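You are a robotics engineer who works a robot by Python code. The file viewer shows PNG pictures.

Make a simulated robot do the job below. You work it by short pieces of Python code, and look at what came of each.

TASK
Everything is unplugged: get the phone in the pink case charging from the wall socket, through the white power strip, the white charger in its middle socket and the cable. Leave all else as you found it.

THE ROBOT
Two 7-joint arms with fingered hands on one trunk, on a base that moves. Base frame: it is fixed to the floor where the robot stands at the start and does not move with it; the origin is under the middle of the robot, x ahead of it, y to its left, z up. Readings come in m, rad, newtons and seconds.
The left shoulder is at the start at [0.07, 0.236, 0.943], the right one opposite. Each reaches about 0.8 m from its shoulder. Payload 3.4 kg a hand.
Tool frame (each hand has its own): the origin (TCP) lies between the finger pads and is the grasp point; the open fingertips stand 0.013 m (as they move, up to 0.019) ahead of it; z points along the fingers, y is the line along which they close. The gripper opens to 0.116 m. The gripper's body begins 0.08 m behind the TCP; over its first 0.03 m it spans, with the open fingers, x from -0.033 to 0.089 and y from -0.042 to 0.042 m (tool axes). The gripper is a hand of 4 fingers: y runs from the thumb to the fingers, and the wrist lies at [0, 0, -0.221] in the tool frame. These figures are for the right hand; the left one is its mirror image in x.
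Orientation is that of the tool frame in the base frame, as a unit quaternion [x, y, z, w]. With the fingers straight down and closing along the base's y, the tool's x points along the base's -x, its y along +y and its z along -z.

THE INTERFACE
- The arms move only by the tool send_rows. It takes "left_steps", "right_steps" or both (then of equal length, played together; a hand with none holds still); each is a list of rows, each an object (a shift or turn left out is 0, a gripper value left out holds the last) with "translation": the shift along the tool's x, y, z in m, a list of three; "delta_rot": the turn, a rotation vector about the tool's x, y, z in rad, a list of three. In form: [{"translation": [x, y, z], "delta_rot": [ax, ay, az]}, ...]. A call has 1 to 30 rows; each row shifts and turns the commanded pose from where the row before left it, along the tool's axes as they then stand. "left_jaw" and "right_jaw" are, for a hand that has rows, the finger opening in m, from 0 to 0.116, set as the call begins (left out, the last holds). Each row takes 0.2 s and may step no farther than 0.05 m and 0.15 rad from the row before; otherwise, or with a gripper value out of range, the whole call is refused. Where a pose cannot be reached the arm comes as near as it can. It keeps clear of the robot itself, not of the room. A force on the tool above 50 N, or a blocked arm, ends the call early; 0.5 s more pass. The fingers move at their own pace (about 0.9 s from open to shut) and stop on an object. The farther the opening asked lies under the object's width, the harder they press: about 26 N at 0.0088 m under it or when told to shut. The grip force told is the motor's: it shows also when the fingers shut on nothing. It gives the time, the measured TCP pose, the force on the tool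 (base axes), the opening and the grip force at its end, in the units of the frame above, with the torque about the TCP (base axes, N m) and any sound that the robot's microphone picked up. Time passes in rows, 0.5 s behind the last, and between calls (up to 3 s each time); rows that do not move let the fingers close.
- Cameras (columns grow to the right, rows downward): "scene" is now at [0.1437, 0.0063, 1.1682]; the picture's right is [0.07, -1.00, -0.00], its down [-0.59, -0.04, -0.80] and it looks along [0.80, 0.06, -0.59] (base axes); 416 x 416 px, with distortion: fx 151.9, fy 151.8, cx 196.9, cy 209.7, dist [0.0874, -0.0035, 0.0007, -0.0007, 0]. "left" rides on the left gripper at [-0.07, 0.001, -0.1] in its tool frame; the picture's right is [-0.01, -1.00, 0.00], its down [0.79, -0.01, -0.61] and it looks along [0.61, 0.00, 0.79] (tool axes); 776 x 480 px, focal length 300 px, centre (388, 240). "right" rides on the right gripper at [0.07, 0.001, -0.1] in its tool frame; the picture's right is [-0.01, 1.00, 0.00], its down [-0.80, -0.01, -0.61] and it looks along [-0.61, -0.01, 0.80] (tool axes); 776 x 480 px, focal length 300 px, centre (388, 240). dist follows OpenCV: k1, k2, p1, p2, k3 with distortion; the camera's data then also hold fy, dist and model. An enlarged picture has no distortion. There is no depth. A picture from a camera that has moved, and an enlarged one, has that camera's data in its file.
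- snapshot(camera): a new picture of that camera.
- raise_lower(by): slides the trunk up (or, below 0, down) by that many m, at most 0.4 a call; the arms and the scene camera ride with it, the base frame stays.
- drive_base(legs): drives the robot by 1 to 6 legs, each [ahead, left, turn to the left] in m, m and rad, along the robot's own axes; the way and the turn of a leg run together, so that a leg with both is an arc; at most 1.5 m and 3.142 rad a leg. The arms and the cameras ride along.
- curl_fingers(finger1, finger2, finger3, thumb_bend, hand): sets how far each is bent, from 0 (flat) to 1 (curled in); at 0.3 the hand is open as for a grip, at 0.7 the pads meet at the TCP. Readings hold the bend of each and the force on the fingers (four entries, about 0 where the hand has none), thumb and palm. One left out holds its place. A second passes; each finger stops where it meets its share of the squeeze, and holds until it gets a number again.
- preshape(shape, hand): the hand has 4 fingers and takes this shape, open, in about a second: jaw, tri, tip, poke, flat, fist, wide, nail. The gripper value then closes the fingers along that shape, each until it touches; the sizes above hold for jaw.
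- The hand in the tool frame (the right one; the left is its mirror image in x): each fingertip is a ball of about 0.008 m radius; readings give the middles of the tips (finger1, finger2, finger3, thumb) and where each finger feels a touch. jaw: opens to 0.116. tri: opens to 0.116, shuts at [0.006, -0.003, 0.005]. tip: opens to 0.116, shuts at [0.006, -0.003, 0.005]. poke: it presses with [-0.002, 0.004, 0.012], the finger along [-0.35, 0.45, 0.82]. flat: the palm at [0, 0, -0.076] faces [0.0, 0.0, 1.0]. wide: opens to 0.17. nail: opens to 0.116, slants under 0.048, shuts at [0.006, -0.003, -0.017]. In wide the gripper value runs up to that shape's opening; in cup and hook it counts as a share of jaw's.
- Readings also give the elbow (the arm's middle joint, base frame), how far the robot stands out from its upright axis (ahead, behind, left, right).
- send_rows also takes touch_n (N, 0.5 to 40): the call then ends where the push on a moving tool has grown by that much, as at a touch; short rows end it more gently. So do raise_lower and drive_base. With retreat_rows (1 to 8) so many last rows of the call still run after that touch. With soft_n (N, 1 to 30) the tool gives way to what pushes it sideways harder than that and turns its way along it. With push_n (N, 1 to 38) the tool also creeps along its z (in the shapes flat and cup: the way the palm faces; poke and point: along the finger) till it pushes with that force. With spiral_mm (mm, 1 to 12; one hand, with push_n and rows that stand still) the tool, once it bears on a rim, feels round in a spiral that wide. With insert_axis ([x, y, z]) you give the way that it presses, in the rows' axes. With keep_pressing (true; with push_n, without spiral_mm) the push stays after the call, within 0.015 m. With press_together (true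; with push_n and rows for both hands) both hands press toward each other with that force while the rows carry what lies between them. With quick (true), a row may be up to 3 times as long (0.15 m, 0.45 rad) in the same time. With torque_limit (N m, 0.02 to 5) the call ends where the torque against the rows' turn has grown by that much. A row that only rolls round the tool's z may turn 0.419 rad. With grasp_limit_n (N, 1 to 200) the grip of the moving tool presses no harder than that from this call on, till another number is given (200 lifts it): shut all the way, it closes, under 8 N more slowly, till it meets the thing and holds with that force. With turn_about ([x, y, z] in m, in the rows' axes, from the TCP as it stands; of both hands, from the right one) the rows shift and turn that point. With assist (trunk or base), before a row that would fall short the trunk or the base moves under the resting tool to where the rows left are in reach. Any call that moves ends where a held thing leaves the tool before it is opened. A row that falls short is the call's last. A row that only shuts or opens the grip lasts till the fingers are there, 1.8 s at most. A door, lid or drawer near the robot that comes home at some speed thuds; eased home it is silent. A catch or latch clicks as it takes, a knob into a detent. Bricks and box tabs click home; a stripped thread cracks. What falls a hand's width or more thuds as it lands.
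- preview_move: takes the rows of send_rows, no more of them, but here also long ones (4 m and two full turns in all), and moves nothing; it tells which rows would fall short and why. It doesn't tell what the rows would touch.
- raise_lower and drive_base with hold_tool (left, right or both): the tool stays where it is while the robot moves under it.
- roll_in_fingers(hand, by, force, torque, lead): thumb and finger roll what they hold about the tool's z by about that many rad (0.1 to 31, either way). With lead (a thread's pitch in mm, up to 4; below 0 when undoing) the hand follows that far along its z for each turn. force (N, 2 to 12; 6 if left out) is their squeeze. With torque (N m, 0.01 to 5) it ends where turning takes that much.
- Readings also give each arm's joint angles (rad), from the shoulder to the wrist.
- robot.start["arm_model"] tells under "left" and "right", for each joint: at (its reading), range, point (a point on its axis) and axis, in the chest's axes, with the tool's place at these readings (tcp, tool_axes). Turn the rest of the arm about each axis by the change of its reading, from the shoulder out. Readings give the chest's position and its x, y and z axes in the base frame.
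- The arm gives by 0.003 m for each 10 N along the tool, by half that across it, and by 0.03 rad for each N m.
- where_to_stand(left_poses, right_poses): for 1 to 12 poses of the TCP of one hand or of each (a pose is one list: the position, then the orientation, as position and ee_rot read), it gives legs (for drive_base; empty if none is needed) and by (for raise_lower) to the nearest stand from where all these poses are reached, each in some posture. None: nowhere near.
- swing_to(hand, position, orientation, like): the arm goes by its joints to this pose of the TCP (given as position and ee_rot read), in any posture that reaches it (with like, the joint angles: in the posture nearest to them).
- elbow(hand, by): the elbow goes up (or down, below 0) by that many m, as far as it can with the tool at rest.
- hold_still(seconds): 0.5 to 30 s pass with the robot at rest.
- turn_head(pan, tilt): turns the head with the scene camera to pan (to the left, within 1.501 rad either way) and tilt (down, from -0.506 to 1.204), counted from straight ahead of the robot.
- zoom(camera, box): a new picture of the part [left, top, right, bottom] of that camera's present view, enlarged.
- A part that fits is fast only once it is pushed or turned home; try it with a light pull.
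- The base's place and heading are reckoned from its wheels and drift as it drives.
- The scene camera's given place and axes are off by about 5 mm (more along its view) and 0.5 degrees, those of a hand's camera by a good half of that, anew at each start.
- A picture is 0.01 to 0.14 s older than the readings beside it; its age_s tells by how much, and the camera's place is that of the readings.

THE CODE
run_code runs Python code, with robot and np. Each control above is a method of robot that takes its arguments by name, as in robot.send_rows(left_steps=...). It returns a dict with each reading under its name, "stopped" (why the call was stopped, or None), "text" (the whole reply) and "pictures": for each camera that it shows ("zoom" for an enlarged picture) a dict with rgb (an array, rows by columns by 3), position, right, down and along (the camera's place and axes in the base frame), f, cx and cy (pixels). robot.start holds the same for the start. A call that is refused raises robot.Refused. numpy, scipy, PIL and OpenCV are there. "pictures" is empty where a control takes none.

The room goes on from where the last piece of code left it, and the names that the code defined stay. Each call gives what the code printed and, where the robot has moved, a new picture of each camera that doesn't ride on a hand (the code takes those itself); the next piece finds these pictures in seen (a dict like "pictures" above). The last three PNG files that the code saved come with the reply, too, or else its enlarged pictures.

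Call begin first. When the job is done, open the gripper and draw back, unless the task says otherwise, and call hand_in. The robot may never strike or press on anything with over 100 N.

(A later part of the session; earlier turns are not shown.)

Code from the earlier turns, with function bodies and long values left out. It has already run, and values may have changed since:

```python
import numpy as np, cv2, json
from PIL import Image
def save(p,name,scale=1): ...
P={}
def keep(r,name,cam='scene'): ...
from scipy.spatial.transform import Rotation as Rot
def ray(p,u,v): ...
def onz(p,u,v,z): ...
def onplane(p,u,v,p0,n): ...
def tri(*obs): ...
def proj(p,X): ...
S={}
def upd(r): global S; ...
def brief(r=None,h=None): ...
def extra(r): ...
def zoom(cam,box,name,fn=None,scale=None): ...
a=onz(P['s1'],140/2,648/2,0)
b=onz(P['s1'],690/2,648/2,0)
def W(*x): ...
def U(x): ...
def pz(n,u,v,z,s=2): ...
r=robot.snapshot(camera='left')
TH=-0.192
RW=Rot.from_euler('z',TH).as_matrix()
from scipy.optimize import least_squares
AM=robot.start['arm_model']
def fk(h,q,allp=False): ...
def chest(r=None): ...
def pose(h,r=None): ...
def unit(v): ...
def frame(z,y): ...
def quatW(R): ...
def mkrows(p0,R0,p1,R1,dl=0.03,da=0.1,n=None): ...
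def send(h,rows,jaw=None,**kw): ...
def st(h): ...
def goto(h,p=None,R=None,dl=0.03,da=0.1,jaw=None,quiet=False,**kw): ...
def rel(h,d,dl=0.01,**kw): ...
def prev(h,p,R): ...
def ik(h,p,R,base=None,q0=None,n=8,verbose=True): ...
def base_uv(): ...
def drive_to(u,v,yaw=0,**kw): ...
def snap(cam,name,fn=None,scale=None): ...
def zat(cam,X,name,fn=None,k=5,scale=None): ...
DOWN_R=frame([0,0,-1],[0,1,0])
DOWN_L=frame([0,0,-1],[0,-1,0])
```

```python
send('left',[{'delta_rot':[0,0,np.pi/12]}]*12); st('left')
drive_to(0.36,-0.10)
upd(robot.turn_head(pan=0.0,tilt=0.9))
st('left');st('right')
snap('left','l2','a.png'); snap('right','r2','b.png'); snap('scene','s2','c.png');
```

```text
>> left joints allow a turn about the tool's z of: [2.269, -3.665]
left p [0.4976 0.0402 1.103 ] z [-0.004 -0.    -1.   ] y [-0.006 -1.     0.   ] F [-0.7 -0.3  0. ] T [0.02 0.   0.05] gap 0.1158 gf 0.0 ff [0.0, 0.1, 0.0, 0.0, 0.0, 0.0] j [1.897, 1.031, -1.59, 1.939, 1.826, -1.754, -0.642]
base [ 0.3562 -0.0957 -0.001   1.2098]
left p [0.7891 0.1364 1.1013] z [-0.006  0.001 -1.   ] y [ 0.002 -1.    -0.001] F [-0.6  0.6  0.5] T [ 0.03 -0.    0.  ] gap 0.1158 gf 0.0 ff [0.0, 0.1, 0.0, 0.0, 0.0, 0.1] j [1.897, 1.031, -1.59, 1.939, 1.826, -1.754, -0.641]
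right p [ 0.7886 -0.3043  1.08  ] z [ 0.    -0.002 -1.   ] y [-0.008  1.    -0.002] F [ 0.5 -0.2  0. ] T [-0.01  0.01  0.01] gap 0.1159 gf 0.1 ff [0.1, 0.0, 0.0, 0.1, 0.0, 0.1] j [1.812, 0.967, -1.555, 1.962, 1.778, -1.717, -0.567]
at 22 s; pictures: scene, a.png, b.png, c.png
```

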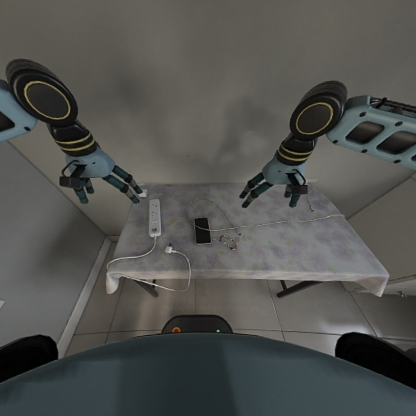

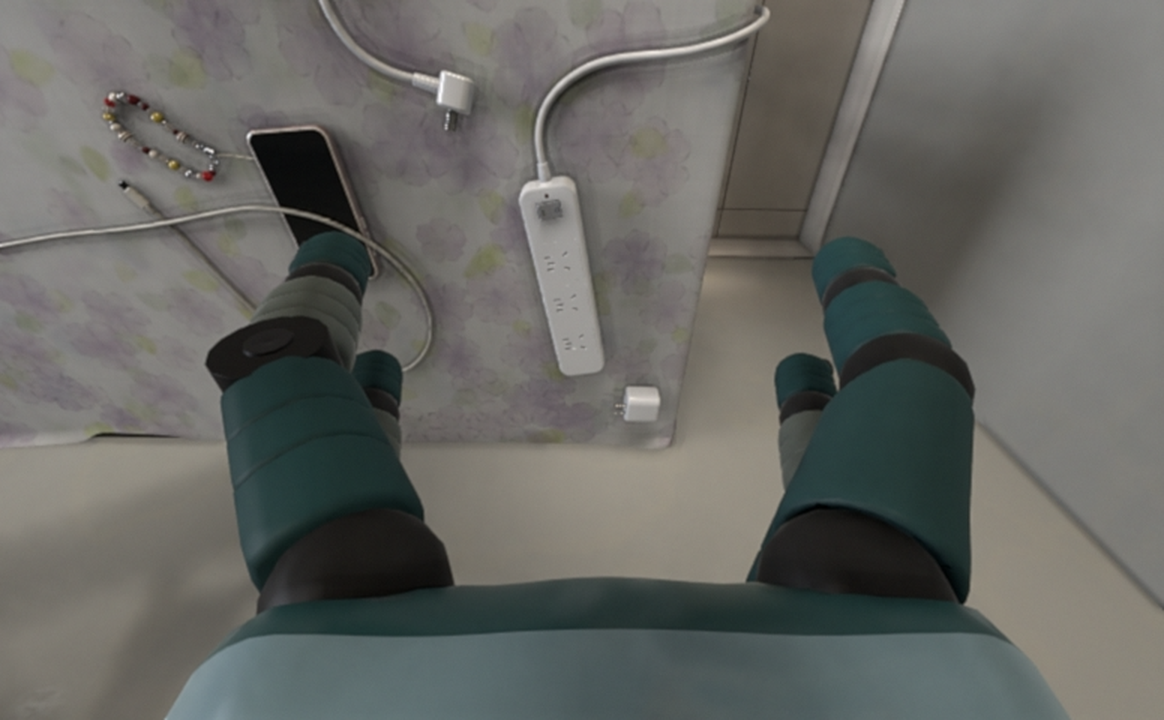

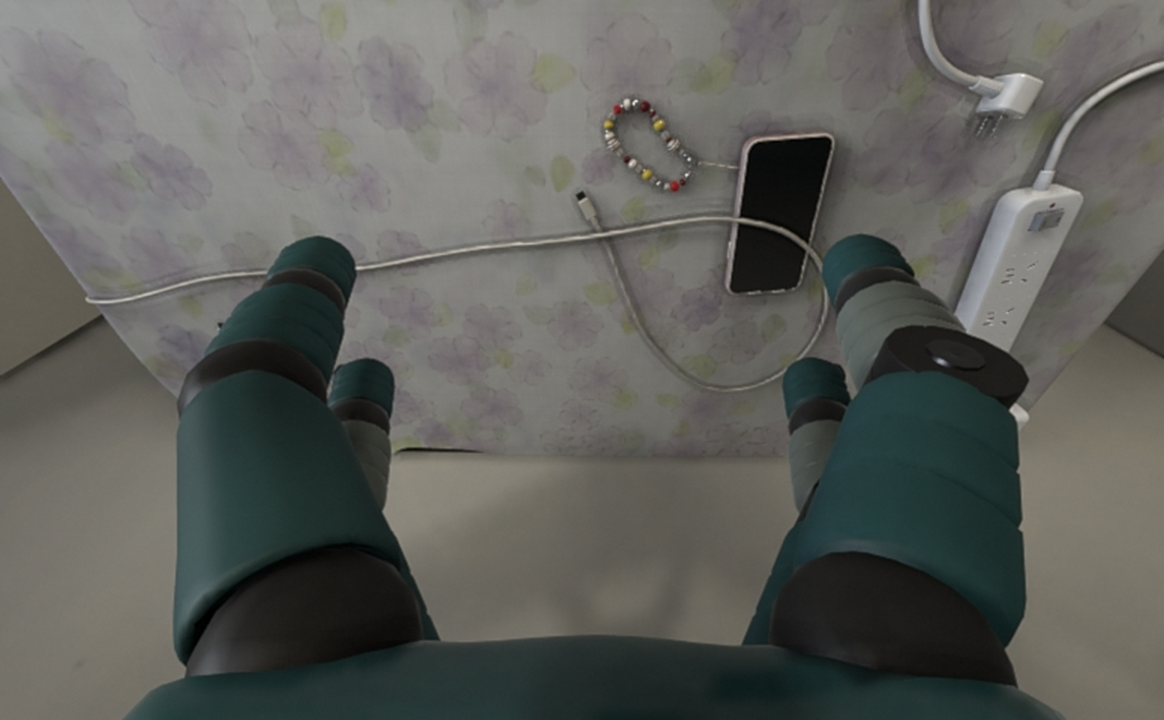

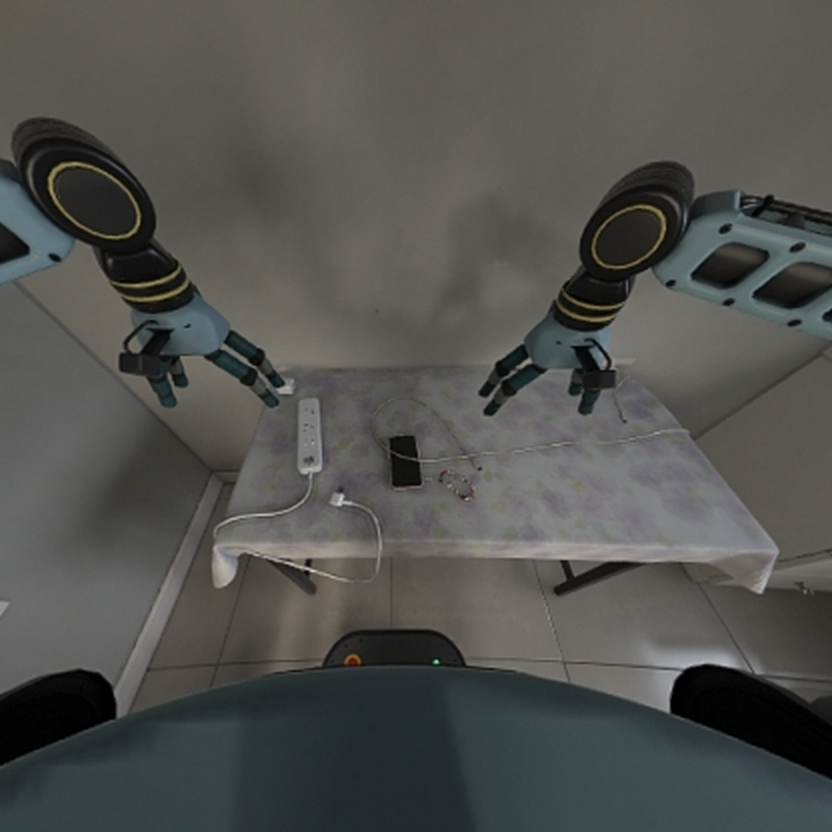

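```python
def rz(a): return Rot.from_euler('z',a,degrees=True).as_matrix()
def rx(a): return Rot.from_euler('x',a,degrees=True).as_matrix()
def ry(a): return Rot.from_euler('y',a,degrees=True).as_matrix()
CAL={'left':[],'right':[]}
def calshot(h):
    upd(robot.hold_still(seconds=0.5))
    p=robot.snapshot(camera=h)['pictures'][h]; p['tcp']=pose(h); CAL[h].append(p)
goto('right',[0.76,-0.50,1.05],quiet=True)
for p,R in [([0.80,0.02,0.95],DOWN_L),([0.86,0.02,0.92],rz(-45)@DOWN_L),([0.85,-0.03,0.92],rz(45)@DOWN_L),([0.84,0.02,0.95],ry(20)@DOWN_L),([0.80,-0.02,0.90],ry(-20)@DOWN_L),([0.84,-0.02,0.92],rx(-25)@DOWN_L),([0.88,-0.0,0.92],rz(-80)@DOWN_L),([0.78,0.05,0.88],DOWN_L)]:
    goto('left',p,R); calshot('left')
save(CAL['left'][-1],'a.png',1.5)
```

```text
>> right joints allow a turn about the tool's z of: [4.014, -1.745]
  >> left joints allow a turn about the tool's z of: [2.618, -3.316]
left p [0.7997 0.0214 0.9504] z [-0.004 -0.    -1.   ] y [-0. -1.  0.] F [ 0.1 -0.2  0.6] T [ 0.01  0.03 -0.02] gap 0.1158 gf 0.1 ff [0.0, 0.0, 0.0, 0.0, 0.0, 0.0] j [1.602, 0.688, -1.731, 1.874, 1.553, -1.426, -0.384]
   err [-0.0003  0.0014  0.0004] [-0.     0.004 -0.   ]
  >> left joints allow a turn about the tool's z of: [1.571, -4.363]
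left p [0.8607 0.0182 0.9191] z [-0.001 -0.004 -1.   ] y [-0.713 -0.701  0.004] F [-0.6 -0.7 -0.9] T [ 0.01  0.01 -0.02] gap 0.1158 gf 0.1 ff [0.0, 0.0, 0.0, 0.1, 0.0, 0.0] j [1.531, 0.553, -1.74, 1.56, 1.539, -1.375, -1.353]
   err [ 0.0007 -0.0018 -0.0009] [-0.004  0.001 -0.008]
  >> left joints allow a turn about the tool's z of: [3.316, -2.618]
left p [ 0.8501 -0.0301  0.9193] z [ 0.003  0.006 -1.   ] y [ 0.709 -0.705 -0.002] F [-0.6 -1.  -0.7] T [ 0.01  0.04 -0.02] gap 0.1158 gf 0.1 ff [0.0, 0.1, 0.0, 0.0, 0.1, 0.0] j [1.501, 0.428, -1.698, 1.534, 1.503, -1.415, 0.335]
   err [ 0.0001 -0.0001 -0.0007] [ 0.006 -0.003  0.003]
  >> left joints allow a turn about the tool's z of: [2.269, -3.84]
left p [0.8404 0.0212 0.9511] z [-0.338 -0.002 -0.941] y [-0.007 -1.     0.004] F [ 1.2 -1.1 -0.8] T [-0.    0.02 -0.02] gap 0.1158 gf 0.0 ff [0.1, 0.0, 0.0, 0.0, 0.0, 0.0] j [1.487, 0.435, -1.62, 1.265, 1.78, -1.696, -0.738]
   err [0.0004 0.0012 0.0011] [-0.004 -0.004 -0.007]
  >> left joints allow a turn about the tool's z of: [3.316, -4.189]
left p [ 0.7992 -0.0199  0.8997] z [ 0.34   0.005 -0.94 ] y [ 0.002 -1.    -0.005] F [-1.1 -0.3  0.4] T [-0.02  0.03 -0.01] gap 0.1158 gf 0.1 ff [0.0, 0.1, 0.0, 0.0, 0.1, 0.0] j [1.487, 0.602, -1.826, 2.054, 1.007, -1.328, 0.002]
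   err [-0.0008  0.0001 -0.0003] [0.005 0.002 0.002]
  >> left joints allow a turn about the tool's z of: [2.269, -3.665]
left p [ 0.8409 -0.0205  0.921 ] z [-0.001 -0.433 -0.901] y [ 0.001 -0.901  0.433] F [ 0.1 -0.9  0.4] T [-0.04  0.04  0.  ] gap 0.1158 gf 0.0 ff [0.1, 0.1, 0.0, 0.1, 0.1, 0.0] j [1.368, 0.757, -1.599, 1.702, 1.688, -1.066, -0.705]
   err [ 0.0009 -0.0005  0.001 ] [-0.011  0.002  0.001]
  >> left joints allow a turn about the tool's z of: [0.873, -4.887]
left p [ 0.8784 -0.0015  0.9191] z [ 0.     0.007 -1.   ] y [-0.985 -0.171 -0.001] F [1.1 0.1 0.1] T [ 0.02  0.   -0.01] gap 0.1158 gf 0.0 ff [0.1, 0.0, 0.1, 0.1, 0.0, 0.1] j [1.508, 0.452, -1.703, 1.431, 1.531, -1.408, -1.981]
   err [-0.0016 -0.0015 -0.0009] [ 0.007 -0.    -0.002]
  >> left joints allow a turn about the tool's z of: [2.618, -3.491]
left p [0.7798 0.0536 0.8813] z [ 0.002  0.004 -1.   ] y [ 0.002 -1.    -0.004] F [-0.5  0.6 -0.2] T [ 0.01  0.01 -0.03] gap 0.1158 gf 0.1 ff [0.1, 0.0, 0.0, 0.0, 0.1, 0.0] j [1.408, 0.785, -1.749, 1.925, 1.353, -1.339, -0.394]
   err [-0.0002  0.0036  0.0013] [ 0.004 -0.002  0.002]
at 50 s; pictures: scene, a.png
```

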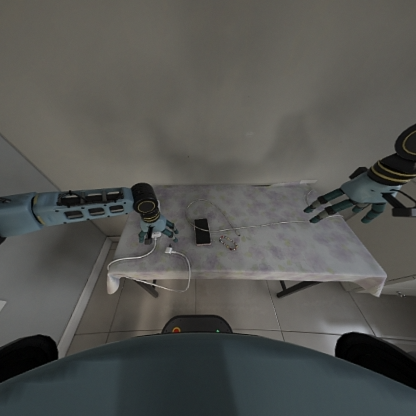

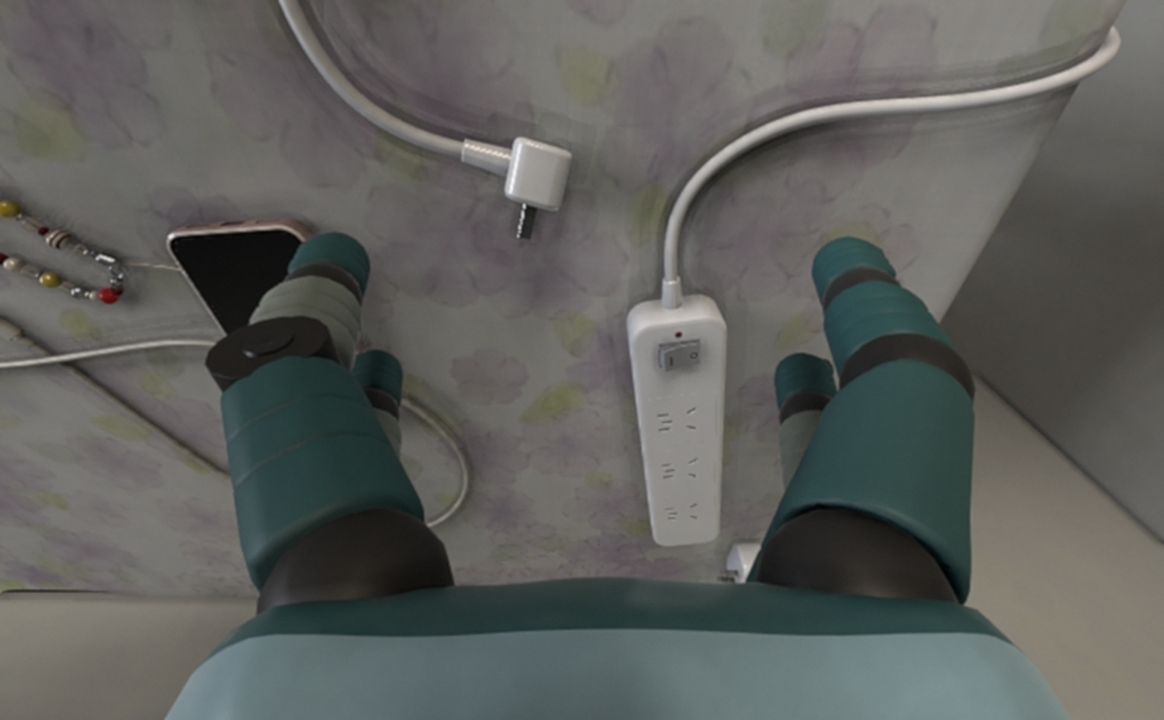

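```python
zat('left',[0.775,0.03,0.765],'plugA','a.png',k=6)
goto('left',[0.80,0.14,1.0],quiet=True)
for p,R in [([0.80,-0.25,0.95],DOWN_R),([0.86,-0.25,0.92],rz(45)@DOWN_R),([0.85,-0.22,0.92],rz(-45)@DOWN_R),([0.84,-0.25,0.95],ry(20)@DOWN_R),([0.80,-0.22,0.90],ry(-20)@DOWN_R),([0.84,-0.22,0.92],rx(25)@DOWN_R),([0.88,-0.22,0.92],rz(80)@DOWN_R),([0.80,-0.22,0.88],DOWN_R)]:
    goto('right',p,R,quiet=True); calshot('right')
save(CAL['right'][-1],'b.png',1.5)
zat('right',[0.866,-0.297,0.754],'usb1A','c.png',k=6);
```

```text
>> left joints allow a turn about the tool's z of: [2.269, -3.665]
  >> right joints allow a turn about the tool's z of: [3.491, -2.443]
  >> right joints allow a turn about the tool's z of: [4.363, -1.571]
  >> right joints allow a turn about the tool's z of: [2.793, -3.142]
  >> right joints allow a turn about the tool's z of: [3.84, -2.094]
  >> right joints allow a turn about the tool's z of: [4.363, -3.142]
  >> right joints allow a turn about the tool's z of: [3.84, -2.094]
  >> right joints allow a turn about the tool's z of: [5.061, -0.873]
  >> right joints allow a turn about the tool's z of: [3.491, -2.618]
at 78 s; pictures: scene, a.png, b.png, c.png
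```

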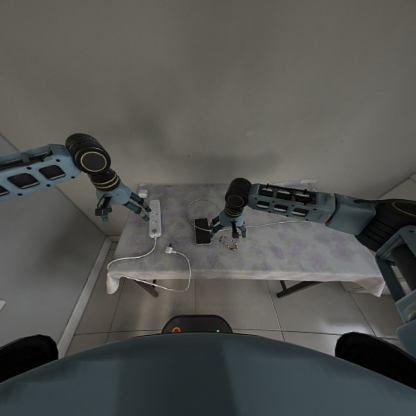

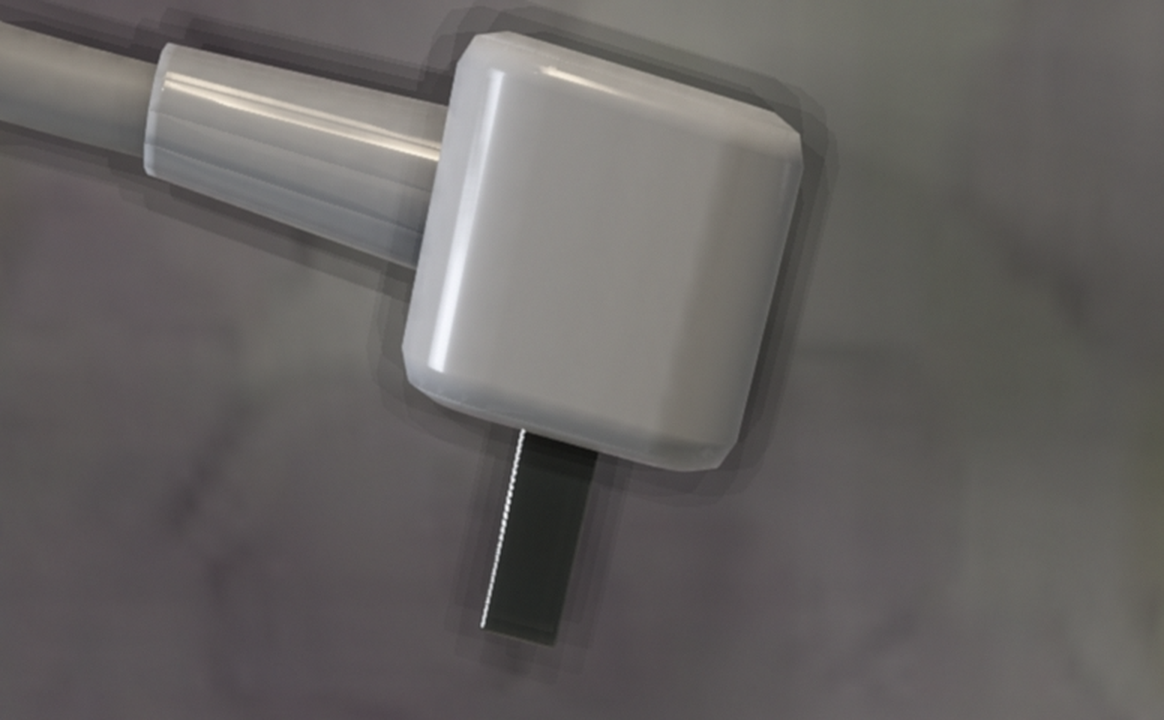

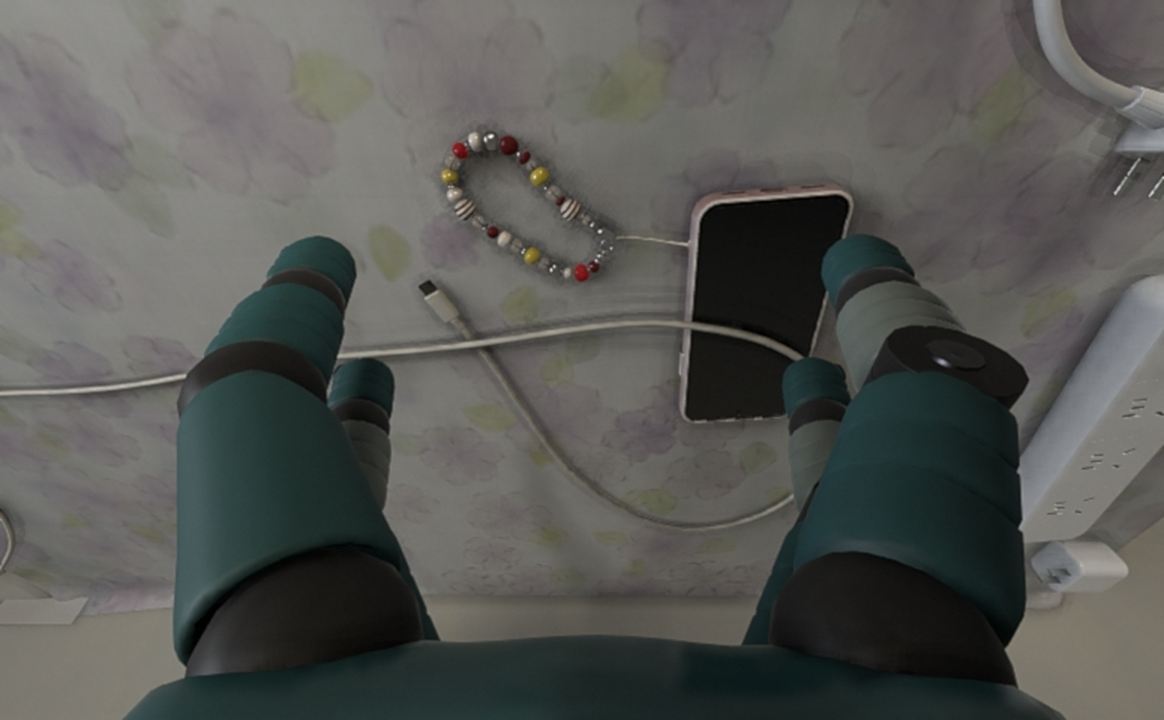

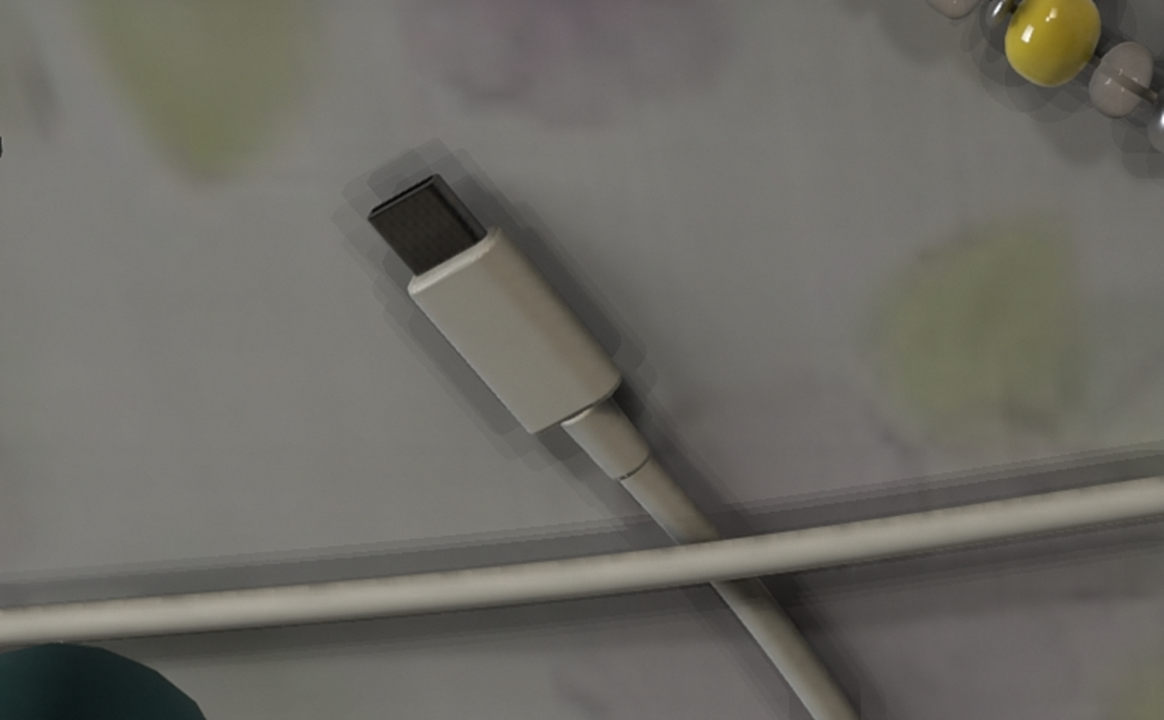

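```python
def camR(p): return np.column_stack([p['right'],p['down'],p['along']])
def corrected(p,x):
    R=camR(p); q=dict(p); q['position']=np.array(p['position'])+R@x[:3]
    R2=R@Rot.from_rotvec(x[3:6]).as_matrix(); q['right'],q['down'],q['along']=R2.T; return q
def projN(p,X):
    d=(X-p['position'])@camR(p); return np.stack([p['cx']+p['f']*d[...,0]/d[...,2],p['cy']+p['f']*d[...,1]/d[...,2]],-1),d[...,2]
RES=0.0007
uu,vv=np.meshgrid(np.arange(0.71,1.2,RES),np.arange(-0.6,0.26,RES),indexing='ij')
def handmask(h):
    A=np.stack([p['rgb'].astype(float) for p in CAL[h]]); 
    m=np.ones((480,776),np.uint8)
    m[375:]=0
    if h=='left': polys=[[(175,150),(255,150),(275,240),(310,380),(150,400),(128,240)],[(530,150),(610,150),(660,260),(660,400),(490,400),(508,235)]]
    else: polys=[[(165,150),(245,150),(272,240),(300,420),(110,450),(110,260)],[(540,150),(615,150),(695,240),(695,440),(490,430),(512,235)]]
    for q in polys: cv2.fillPoly(m,[np.array(q,np.int32)],0)
    return m
def rect(p,m,z=0.75):
    G=np.stack([uu,vv,np.full_like(uu,z)],-1)@RW.T
    uv,d=projN(p,G); uv=uv.astype(np.float32)
    im=cv2.remap(p['rgb'],uv[...,0],uv[...,1],cv2.INTER_LINEAR)
    mm=cv2.remap(m,uv[...,0],uv[...,1],cv2.INTER_NEAREST)*(d>0.05)*(d<0.42)
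    f=im.astype(np.float32)+5; 
    g=np.log(f); c=np.stack([g[...,0]-g[...,1],g[...,2]-g[...,1],0.3*g.mean(-1)],-1)
    c=cv2.GaussianBlur(c,(0,0),1.2)-cv2.GaussianBlur(c,(0,0),8)
    return c,mm.astype(np.uint8),im
def matches(h,x,z):
    m=handmask(h); L=[rect(corrected(p,x),m,z) for p in CAL[h]]; out=[]; w=24; sr=14
    for i in range(len(L)):
        for j in range(i+1,len(L)):
            ok=cv2.erode(L[i][1]&L[j][1],np.ones((2*(w+sr)+1,)*2,np.uint8),borderValue=0)
            for a in range(w+sr,uu.shape[0]-w-sr,24):
                for b in range(w+sr,uu.shape[1]-w-sr,24):
                    if not ok[a,b]: continue
                    g=L[i][2][a-w:a+w+1,b-w:b+w+1].mean(-1)
                    if g.max()-g.min()>55: continue
                    T=L[i][0][a-w:a+w+1,b-w:b+w+1]; I=L[j][0][a-w-sr:a+w+sr+1,b-w-sr:b+w+sr+1]
                    c=cv2.matchTemplate(I,T,cv2.TM_CCOEFF_NORMED); k=np.unravel_index(c.argmax(),c.shape)
                    if c.max()<0.75 or min(k)==0 or max(k)==2*sr: continue
                    da=0.5*(c[k[0]-1,k[1]]-c[k[0]+1,k[1]])/(c[k[0]-1,k[1]]-2*c[k]+c[k[0]+1,k[1]])
                    db=0.5*(c[k[0],k[1]-1]-c[k[0],k[1]+1])/(c[k[0],k[1]-1]-2*c[k]+c[k[0],k[1]+1])
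                    Xi=np.array([uu[a,b],vv[a,b],z]); Xj=Xi+RES*np.array([k[0]-sr+da,k[1]-sr+db,0])
                    out.append((i,j,*projN(corrected(CAL[h][i],x),W(Xi))[0],*projN(corrected(CAL[h][j],x),W(Xj))[0]))
    return np.array(out)
def backN(p,uv,z):
    d=np.c_[(uv[:,0]-p['cx'])/p['f'],(uv[:,1]-p['cy'])/p['f'],np.ones(len(uv))]@camR(p).T
    return p['position']+d*((z-p['position'][2])/d[:,2])[:,None]
def calib(h,M):
    n=len(CAL[h])
    def f(y):
        C=[corrected(corrected(p,y[:6]),y[7+6*k:13+6*k]) for k,p in enumerate(CAL[h])]; A=np.zeros((len(M),3));B=A.copy()
        for k in range(n):
            s=M[:,0]==k; A[s]=backN(C[k],M[s,2:4],y[6]); s=M[:,1]==k; B[s]=backN(C[k],M[s,4:6],y[6])
        return np.r_[(A-B)[:,:2].ravel()/0.0008,y[:3]/0.003,y[3:6]/0.005,(y[7:].reshape(-1,6)/np.array([.0004]*3+[.0015]*3)).ravel()]
    s=least_squares(f,np.r_[np.zeros(6),0.75,np.zeros(6*n)],loss='soft_l1',x_scale=0.001)
    cov=np.linalg.inv(s.jac.T@s.jac)
    print(h,len(M),'x',s.x[:7],'sd',np.sqrt(np.diag(cov))[:7],'med res mm',np.median(np.abs(s.fun[:2*len(M)]))*0.8,'before',np.median(np.abs(f(np.r_[np.zeros(6),0.75,np.zeros(6*n)])[:2*len(M)]))*0.8)
    print(np.abs(s.x[7:].reshape(-1,6)).max(0))
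    return s.x[:7]
CX={}
for h in ('left','right'):
    M=matches(h,np.zeros(6),0.75); x=calib(h,M); M=matches(h,x[:6],x[6]); CX[h]=calib(h,M)
```

```text
left 1580 x [-0.0031  0.002   0.0002 -0.002   0.0036  0.0008  0.7529] sd [0.0005 0.0007 0.0011 0.001  0.0018 0.002  0.0017] med res mm 0.14797981348874112 before 1.1308406605887444
[0.0007 0.0017 0.0008 0.0022 0.0015 0.0011]
left 1548 x [-0.0033  0.002   0.0002 -0.0019  0.004   0.0009  0.7532] sd [0.0005 0.0007 0.0011 0.001  0.0018 0.002  0.0017] med res mm 0.14000989842349876 before 1.1211205409448615
[0.0007 0.0016 0.0008 0.0025 0.0017 0.0013]
right 1338 x [-0.001   0.0001  0.0086 -0.0013  0.0017 -0.005   0.7588] sd [0.0006 0.0008 0.002  0.001  0.0019 0.0023 0.002 ] med res mm 0.18850616581181368 before 1.4327874145451114
[0.0009 0.002  0.0015 0.0016 0.0022 0.0018]
right 1341 x [-0.0011 -0.0002  0.0074 -0.0011  0.0013 -0.0044  0.7569] sd [0.0006 0.0007 0.0019 0.0011 0.0018 0.0022 0.0019] med res mm 0.18606814323732235 before 1.492251463607569
[0.001  0.0017 0.0012 0.0021 0.0019 0.0014]
at 78 s; pictures: none, as the robot has not moved
```

```python
def extra(r):
    ls=[l for l in r['text'].split('\n') if not any(l.startswith(k) for k in ('time_s','left_','right_','trunk travel','robot x','stands out','chest ','head pan','left joints allow','right joints allow'))]
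    if ls: print('  >>',' | '.join(ls))
def jaw(h,g,n=1,**kw):
    r=send(h,[{}]*n,g,**kw); return r
def tips(h): print(h,S[h+'_shape'],'gap',S[h+'_finger_gap'],'bend',S[h+'_bend'],S[h+'_fingertips'])
goto('right',[0.78,-0.2,0.98],quiet=True)
ims=[]
for sh,gs in [('tri',[0.03]),('tip',[0.03,0.011]),('nail',[0.03,0.011]),('jaw',[0.03])]:
    r=upd(robot.preshape(shape=sh,hand='right')); extra(r); tips('right')
    for g in gs:
        jaw('right',g,3); tips('right')
        a=robot.snapshot(camera='right')['pictures']['right']['rgb']
        b=zat('scene',[0.78,-0.2,1.02],'tmp',k=4)['rgb']
        ims.append(np.hstack([a[:416,120:660],b]))
Image.fromarray(np.vstack(ims[:3])).save('a.png');Image.fromarray(np.vstack(ims[3:])).save('b.png')
```

```text
right tri gap 0.1159 bend [0.3, 0.3, 0.3, 0.3] [[0.0195, 0.0665, 0.0053], [-0.0193, 0.0655, 0.0052], [-0.0187, -0.0654, 0.0043], [0.0187, -0.0654, 0.0056]]
right tri gap 0.0307 bend [0.6, 0.6, 0.6, 0.59] [[0.0193, 0.0233, 0.0052], [-0.0191, 0.0229, 0.0052], [-0.0186, -0.0224, 0.0052], [0.019, -0.0227, 0.0041]]
right tip gap 0.1134 bend [0.31, 0.31, 0.31, 0.31] [[0.0191, 0.0636, 0.0045], [-0.0193, 0.0637, 0.0052], [-0.0189, -0.064, 0.0052], [0.0195, -0.0658, 0.0053]]
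right tip gap 0.0304 bend [0.6, 0.6, 0.6, 0.59] [[0.0188, 0.0221, 0.0046], [-0.0187, 0.0225, 0.0041], [-0.0197, -0.0221, 0.0042], [0.0187, -0.023, 0.0042]]
right tip gap 0.0108 bend [0.67, 0.67, 0.67, 0.66] [[0.0186, 0.0129, 0.0045], [-0.0184, 0.0132, 0.0048], [-0.0192, -0.0132, 0.0038], [0.0198, -0.0132, 0.0041]]
right nail gap 0.1154 bend [0.31, 0.31, 0.31, 0.3] [[0.0186, 0.0645, 0.0054], [-0.0188, 0.0642, 0.0058], [-0.019, -0.0636, 0.0061], [0.0194, -0.0649, 0.0055]]
right nail gap 0.0293 bend [0.63, 0.63, 0.64, 0.48] [[0.0191, 0.0233, -0.0176], [-0.019, 0.0228, -0.018], [-0.0188, -0.0228, -0.0172], [0.0191, -0.0233, -0.0166]]
right nail gap 0.0115 bend [0.72, 0.72, 0.72, 0.48] [[0.0192, 0.0135, -0.0186], [-0.0191, 0.0136, -0.0185], [-0.0186, -0.0139, -0.0168], [0.0192, -0.0129, -0.0168]]
right jaw gap 0.1145 bend [0.32, 0.32, 0.32, 0.31] [[0.0195, 0.0634, 0.0062], [-0.0191, 0.0632, 0.0061], [-0.0188, -0.0628, 0.0062], [0.0188, -0.0632, 0.0056]]
right jaw gap 0.0298 bend [0.6, 0.6, 0.6, 0.6] [[0.0192, 0.0229, 0.0052], [-0.0185, 0.0236, 0.0053], [-0.0188, -0.0222, 0.0052], [0.0187, -0.0229, 0.005]]
at 95 s; pictures: scene, a.png, b.png
```

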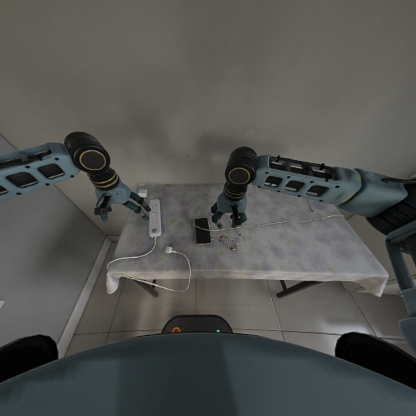

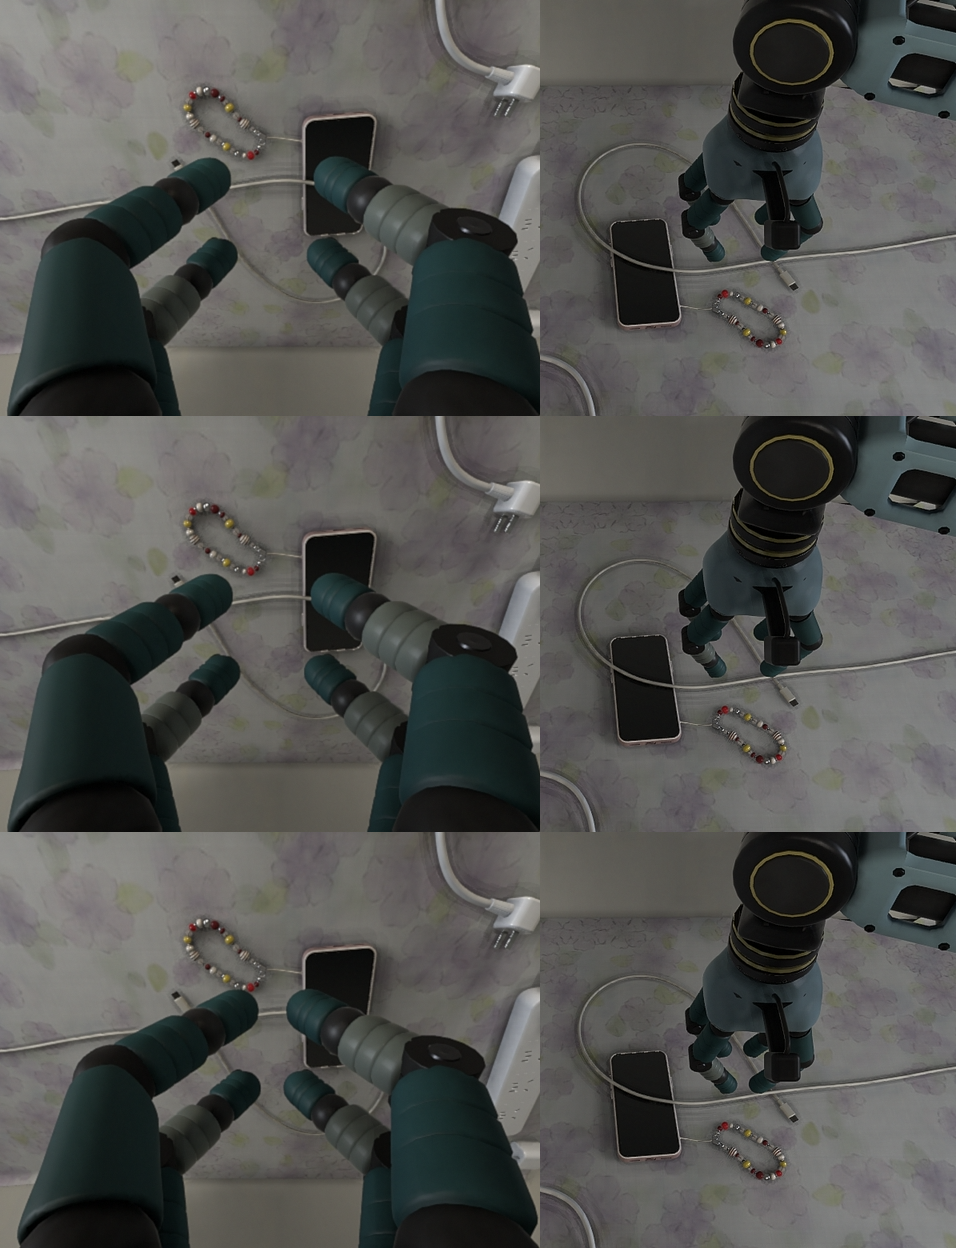

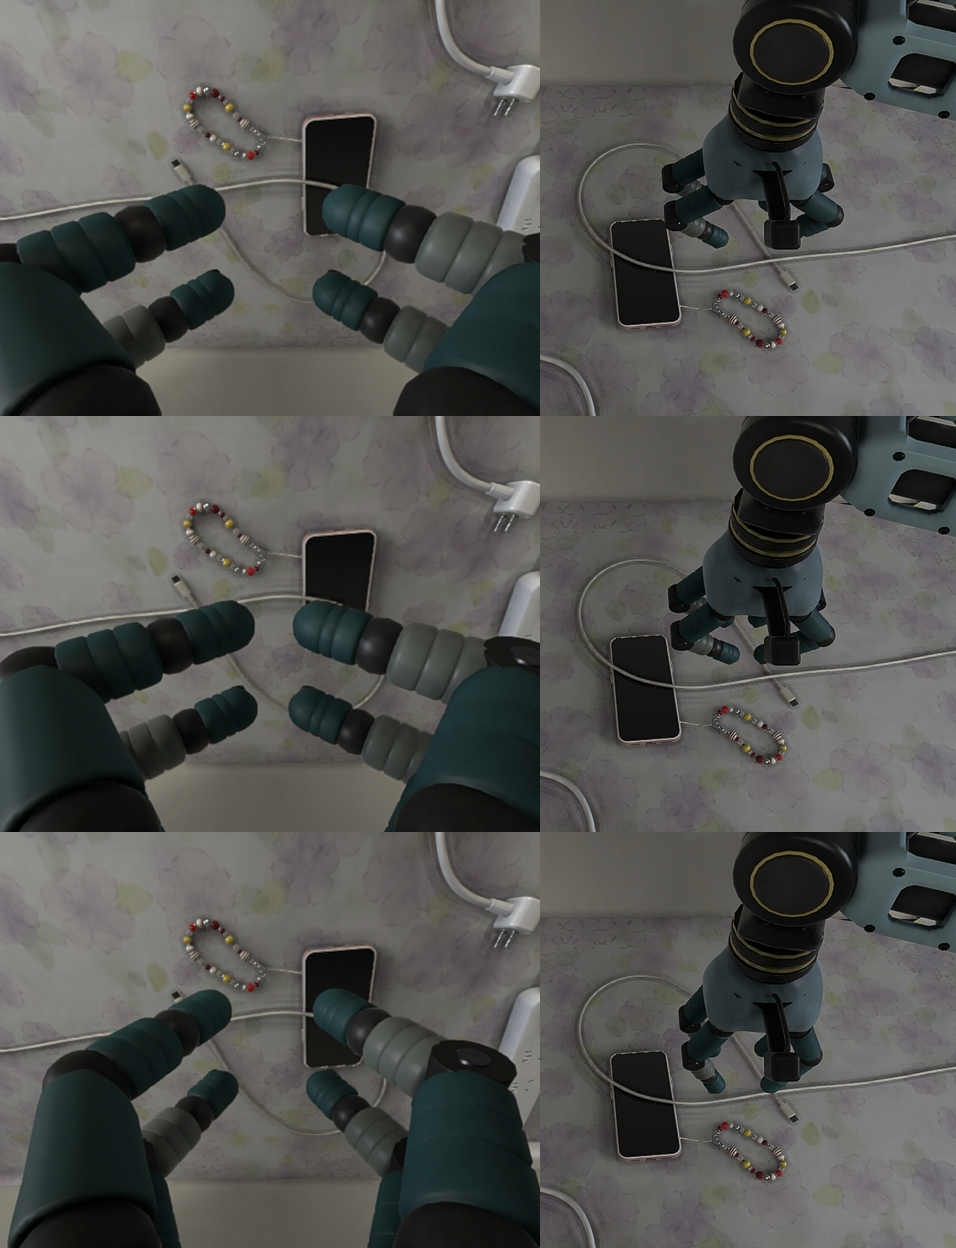

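```python
goto('right',[0.80,-0.42,0.85],DOWN_R,jaw=0.03,quiet=True)
goto('right',[0.80,-0.42,0.785],quiet=True)
r=rel('right',[0,0,-0.03],dl=0.001,touch_n=2.0); tips('right')
r=upd(robot.hold_still(seconds=0.6)); st('right'); tips('right')
goto('right',[0.80,-0.42,0.95],quiet=True)
goto('left',[0.90,0.02,0.86],DOWN_L,jaw=0.03,quiet=True)
goto('left',[0.90,0.02,0.785],quiet=True)
r=rel('left',[0,0,-0.03],dl=0.001,touch_n=2.0); tips('left')
r=upd(robot.hold_still(seconds=0.6)); st('left'); tips('left')
goto('left',[0.90,0.02,0.88],quiet=True)
```

```text
STOPPED: stopped in row 23 (right hand): the force on the tool changed by as much as was asked; the commanded pose now lies on the row's line, as far along as the tool got
  >> stopped in row 23 (right hand): the force on the tool changed by as much as was asked; the commanded pose now lies on the row's line, as far along as the tool got
right p [ 0.8015 -0.4184  0.7647] z [-0.     0.004 -1.   ] y [0.    1.    0.004] F [-0.   0.1  0. ] T [ 0.01 -0.02  0.  ] gap 0.03 gf 0.0 ff [0.0, 0.0, 0.0, 0.0, 0.0, 0.0] j [1.082, 1.045, -1.648, 1.609, 1.279, -1.084, -0.927]
right jaw gap 0.03 bend [0.6, 0.6, 0.6, 0.59] [[0.0192, 0.0229, 0.0052], [-0.0185, 0.0236, 0.0053], [-0.0188, -0.0222, 0.0052], [0.0187, -0.0229, 0.005]]
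right p [ 0.8015 -0.4184  0.7647] z [-0.     0.004 -1.   ] y [0.    1.    0.004] F [0.1 0.  0.1] T [-0.01  0.04  0.  ] gap 0.03 gf 0.1 ff [0.0, 0.0, 0.1, 0.0, 0.1, 0.1] j [1.082, 1.045, -1.648, 1.609, 1.281, -1.084, -0.927]
right jaw gap 0.03 bend [0.6, 0.6, 0.6, 0.59] [[0.0192, 0.0229, 0.0052], [-0.0185, 0.0236, 0.0053], [-0.0188, -0.0222, 0.0052], [0.0187, -0.0229, 0.005]]
STOPPED: stopped in row 21 (left hand): the force on the tool changed by as much as was asked; the commanded pose now lies on the row's line, as far along as the tool got
  >> stopped in row 21 (left hand): the force on the tool changed by as much as was asked; the commanded pose now lies on the row's line, as far along as the tool got
left p [0.9001 0.0206 0.7658] z [ 0.002 -0.002 -1.   ] y [-0.002 -1.     0.002] F [-0.6  0.7 -0.4] T [-0.03  0.06  0.  ] gap 0.0307 gf 0.2 ff [0.0, 0.0, 0.0, 0.0, 0.1, 0.1] j [1.215, 0.316, -1.733, 1.031, 1.403, -1.162, -0.794]
left jaw gap 0.0307 bend [0.59, 0.6, 0.6, 0.59] [[-0.018, 0.0231, 0.0053], [0.0201, 0.0237, 0.0047], [0.0184, -0.0235, 0.0049], [-0.019, -0.0237, 0.0047]]
left p [0.9001 0.0206 0.7659] z [ 0.002 -0.002 -1.   ] y [-0.002 -1.     0.002] F [-0.7  1.   0.3] T [-0.02 -0.   -0.02] gap 0.0307 gf 0.1 ff [0.0, 0.0, 0.0, 0.0, 0.0, 0.1] j [1.215, 0.316, -1.733, 1.031, 1.401, -1.162, -0.794]
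left jaw gap 0.0307 bend [0.6, 0.6, 0.6, 0.59] [[-0.018, 0.0231, 0.0053], [0.0201, 0.0237, 0.0047], [0.0184, -0.0235, 0.0049], [-0.019, -0.0237, 0.0047]]
at 116 s; pictures: scene
```

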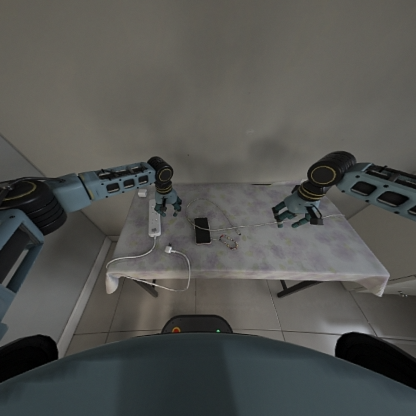

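```python
ZT=0.751
def calib(h,M):
    n=len(CAL[h])
    def f(y):
        C=[corrected(corrected(p,y[:6]),y[7+6*k:13+6*k]) for k,p in enumerate(CAL[h])]; A=np.zeros((len(M),3));B=A.copy()
        for k in range(n):
            s=M[:,0]==k; A[s]=backN(C[k],M[s,2:4],y[6]); s=M[:,1]==k; B[s]=backN(C[k],M[s,4:6],y[6])
        return np.r_[(A-B)[:,:2].ravel()/0.0008,y[:3]/0.003,y[3:6]/0.005,(y[7:].reshape(-1,6)/np.array([.0005]*3+[.002]*3)).ravel(),(y[6]-ZT)/0.0003]
    s=least_squares(f,np.r_[np.zeros(6),0.75,np.zeros(6*n)],loss='huber',f_scale=2.5,x_scale=0.001)
    cov=np.linalg.inv(s.jac.T@s.jac)
    print(h,len(M),'x',s.x[:7],'sd',np.sqrt(np.diag(cov))[:7],'med res mm',np.median(np.abs(s.fun[:2*len(M)]))*0.8)
    return s.x[:7]
for h in ('left','right'):
    M=matches(h,CX[h][:6],CX[h][6]); CX[h]=calib(h,M)
def toroom(p,h):
    "calibrated picture with camera data in room axes"
    q=corrected(p,CX[h][:6]) if h in CX else dict(p)
    for k in ('position','right','down','along'): q[k]=RW.T@np.array(q[k])
    q['cam']=h
    if h!='scene': q['tcp']=pose(h)
    return q
def snap(cam,name,fn=None,scale=None):
    p=toroom(robot.snapshot(camera=cam)['pictures'][cam],cam); P[name]=p
    p['s']=scale or (2 if cam=='scene' else 1.5)
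    if fn: save(p,fn,p['s'])
    return p
def zat(cam,X,name,fn=None,k=5,scale=None):
    p=snap(cam,name+'_full'); u,v=proj(p,np.array(X)); H,Wd=p['rgb'].shape[:2]
    w,h=Wd/k/2,H/k/2; u=np.clip(u,w,Wd-w); v=np.clip(v,h,H-h)
    z=toroom(robot.zoom(camera=cam,box=[int(round(b)) for b in [u-w,v-h,u+w,v+h]])['pictures']['zoom'],cam); P[name]=z
    z['s']=scale or (2 if cam=='scene' else 1.5)
    if fn: save(z,fn,z['s'])
    return z
def px(n,u,v):
    s=P[n]['s']; return (P[n],(u+0.5)/s-0.5,(v+0.5)/s-0.5)
def Z(n,u,v,z): return onz(*px(n,u,v),z)
def T3(*o): return tri(*[px(*a) for a in o])
goto('left',[0.90,0.12,0.88],ry(0)@DOWN_L,jaw=0.1,quiet=True); upd(robot.hold_still(seconds=0.5))
zat('left',[0.86,0.107,0.78],'sw1','a.png',k=5)
zat('left',[0.966,0.117,0.78],'mid1','b.png',k=6)
zat('left',[1.12,0.22,0.77],'ch1','c.png',k=6);
```

```text
left 1539 x [-0.0032  0.0012  0.0013 -0.0016  0.0049  0.0007  0.7512] sd [0.0005 0.0004 0.001  0.001  0.0018 0.002  0.0003] med res mm 0.15066109956066165
right 1330 x [-0.0013 -0.0021  0.0064 -0.0019  0.0005 -0.0042  0.7513] sd [0.0004 0.0005 0.0011 0.001  0.0018 0.0021 0.0003] med res mm 0.19703715369573382
at 118 s; pictures: scene, a.png, b.png, c.png
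```

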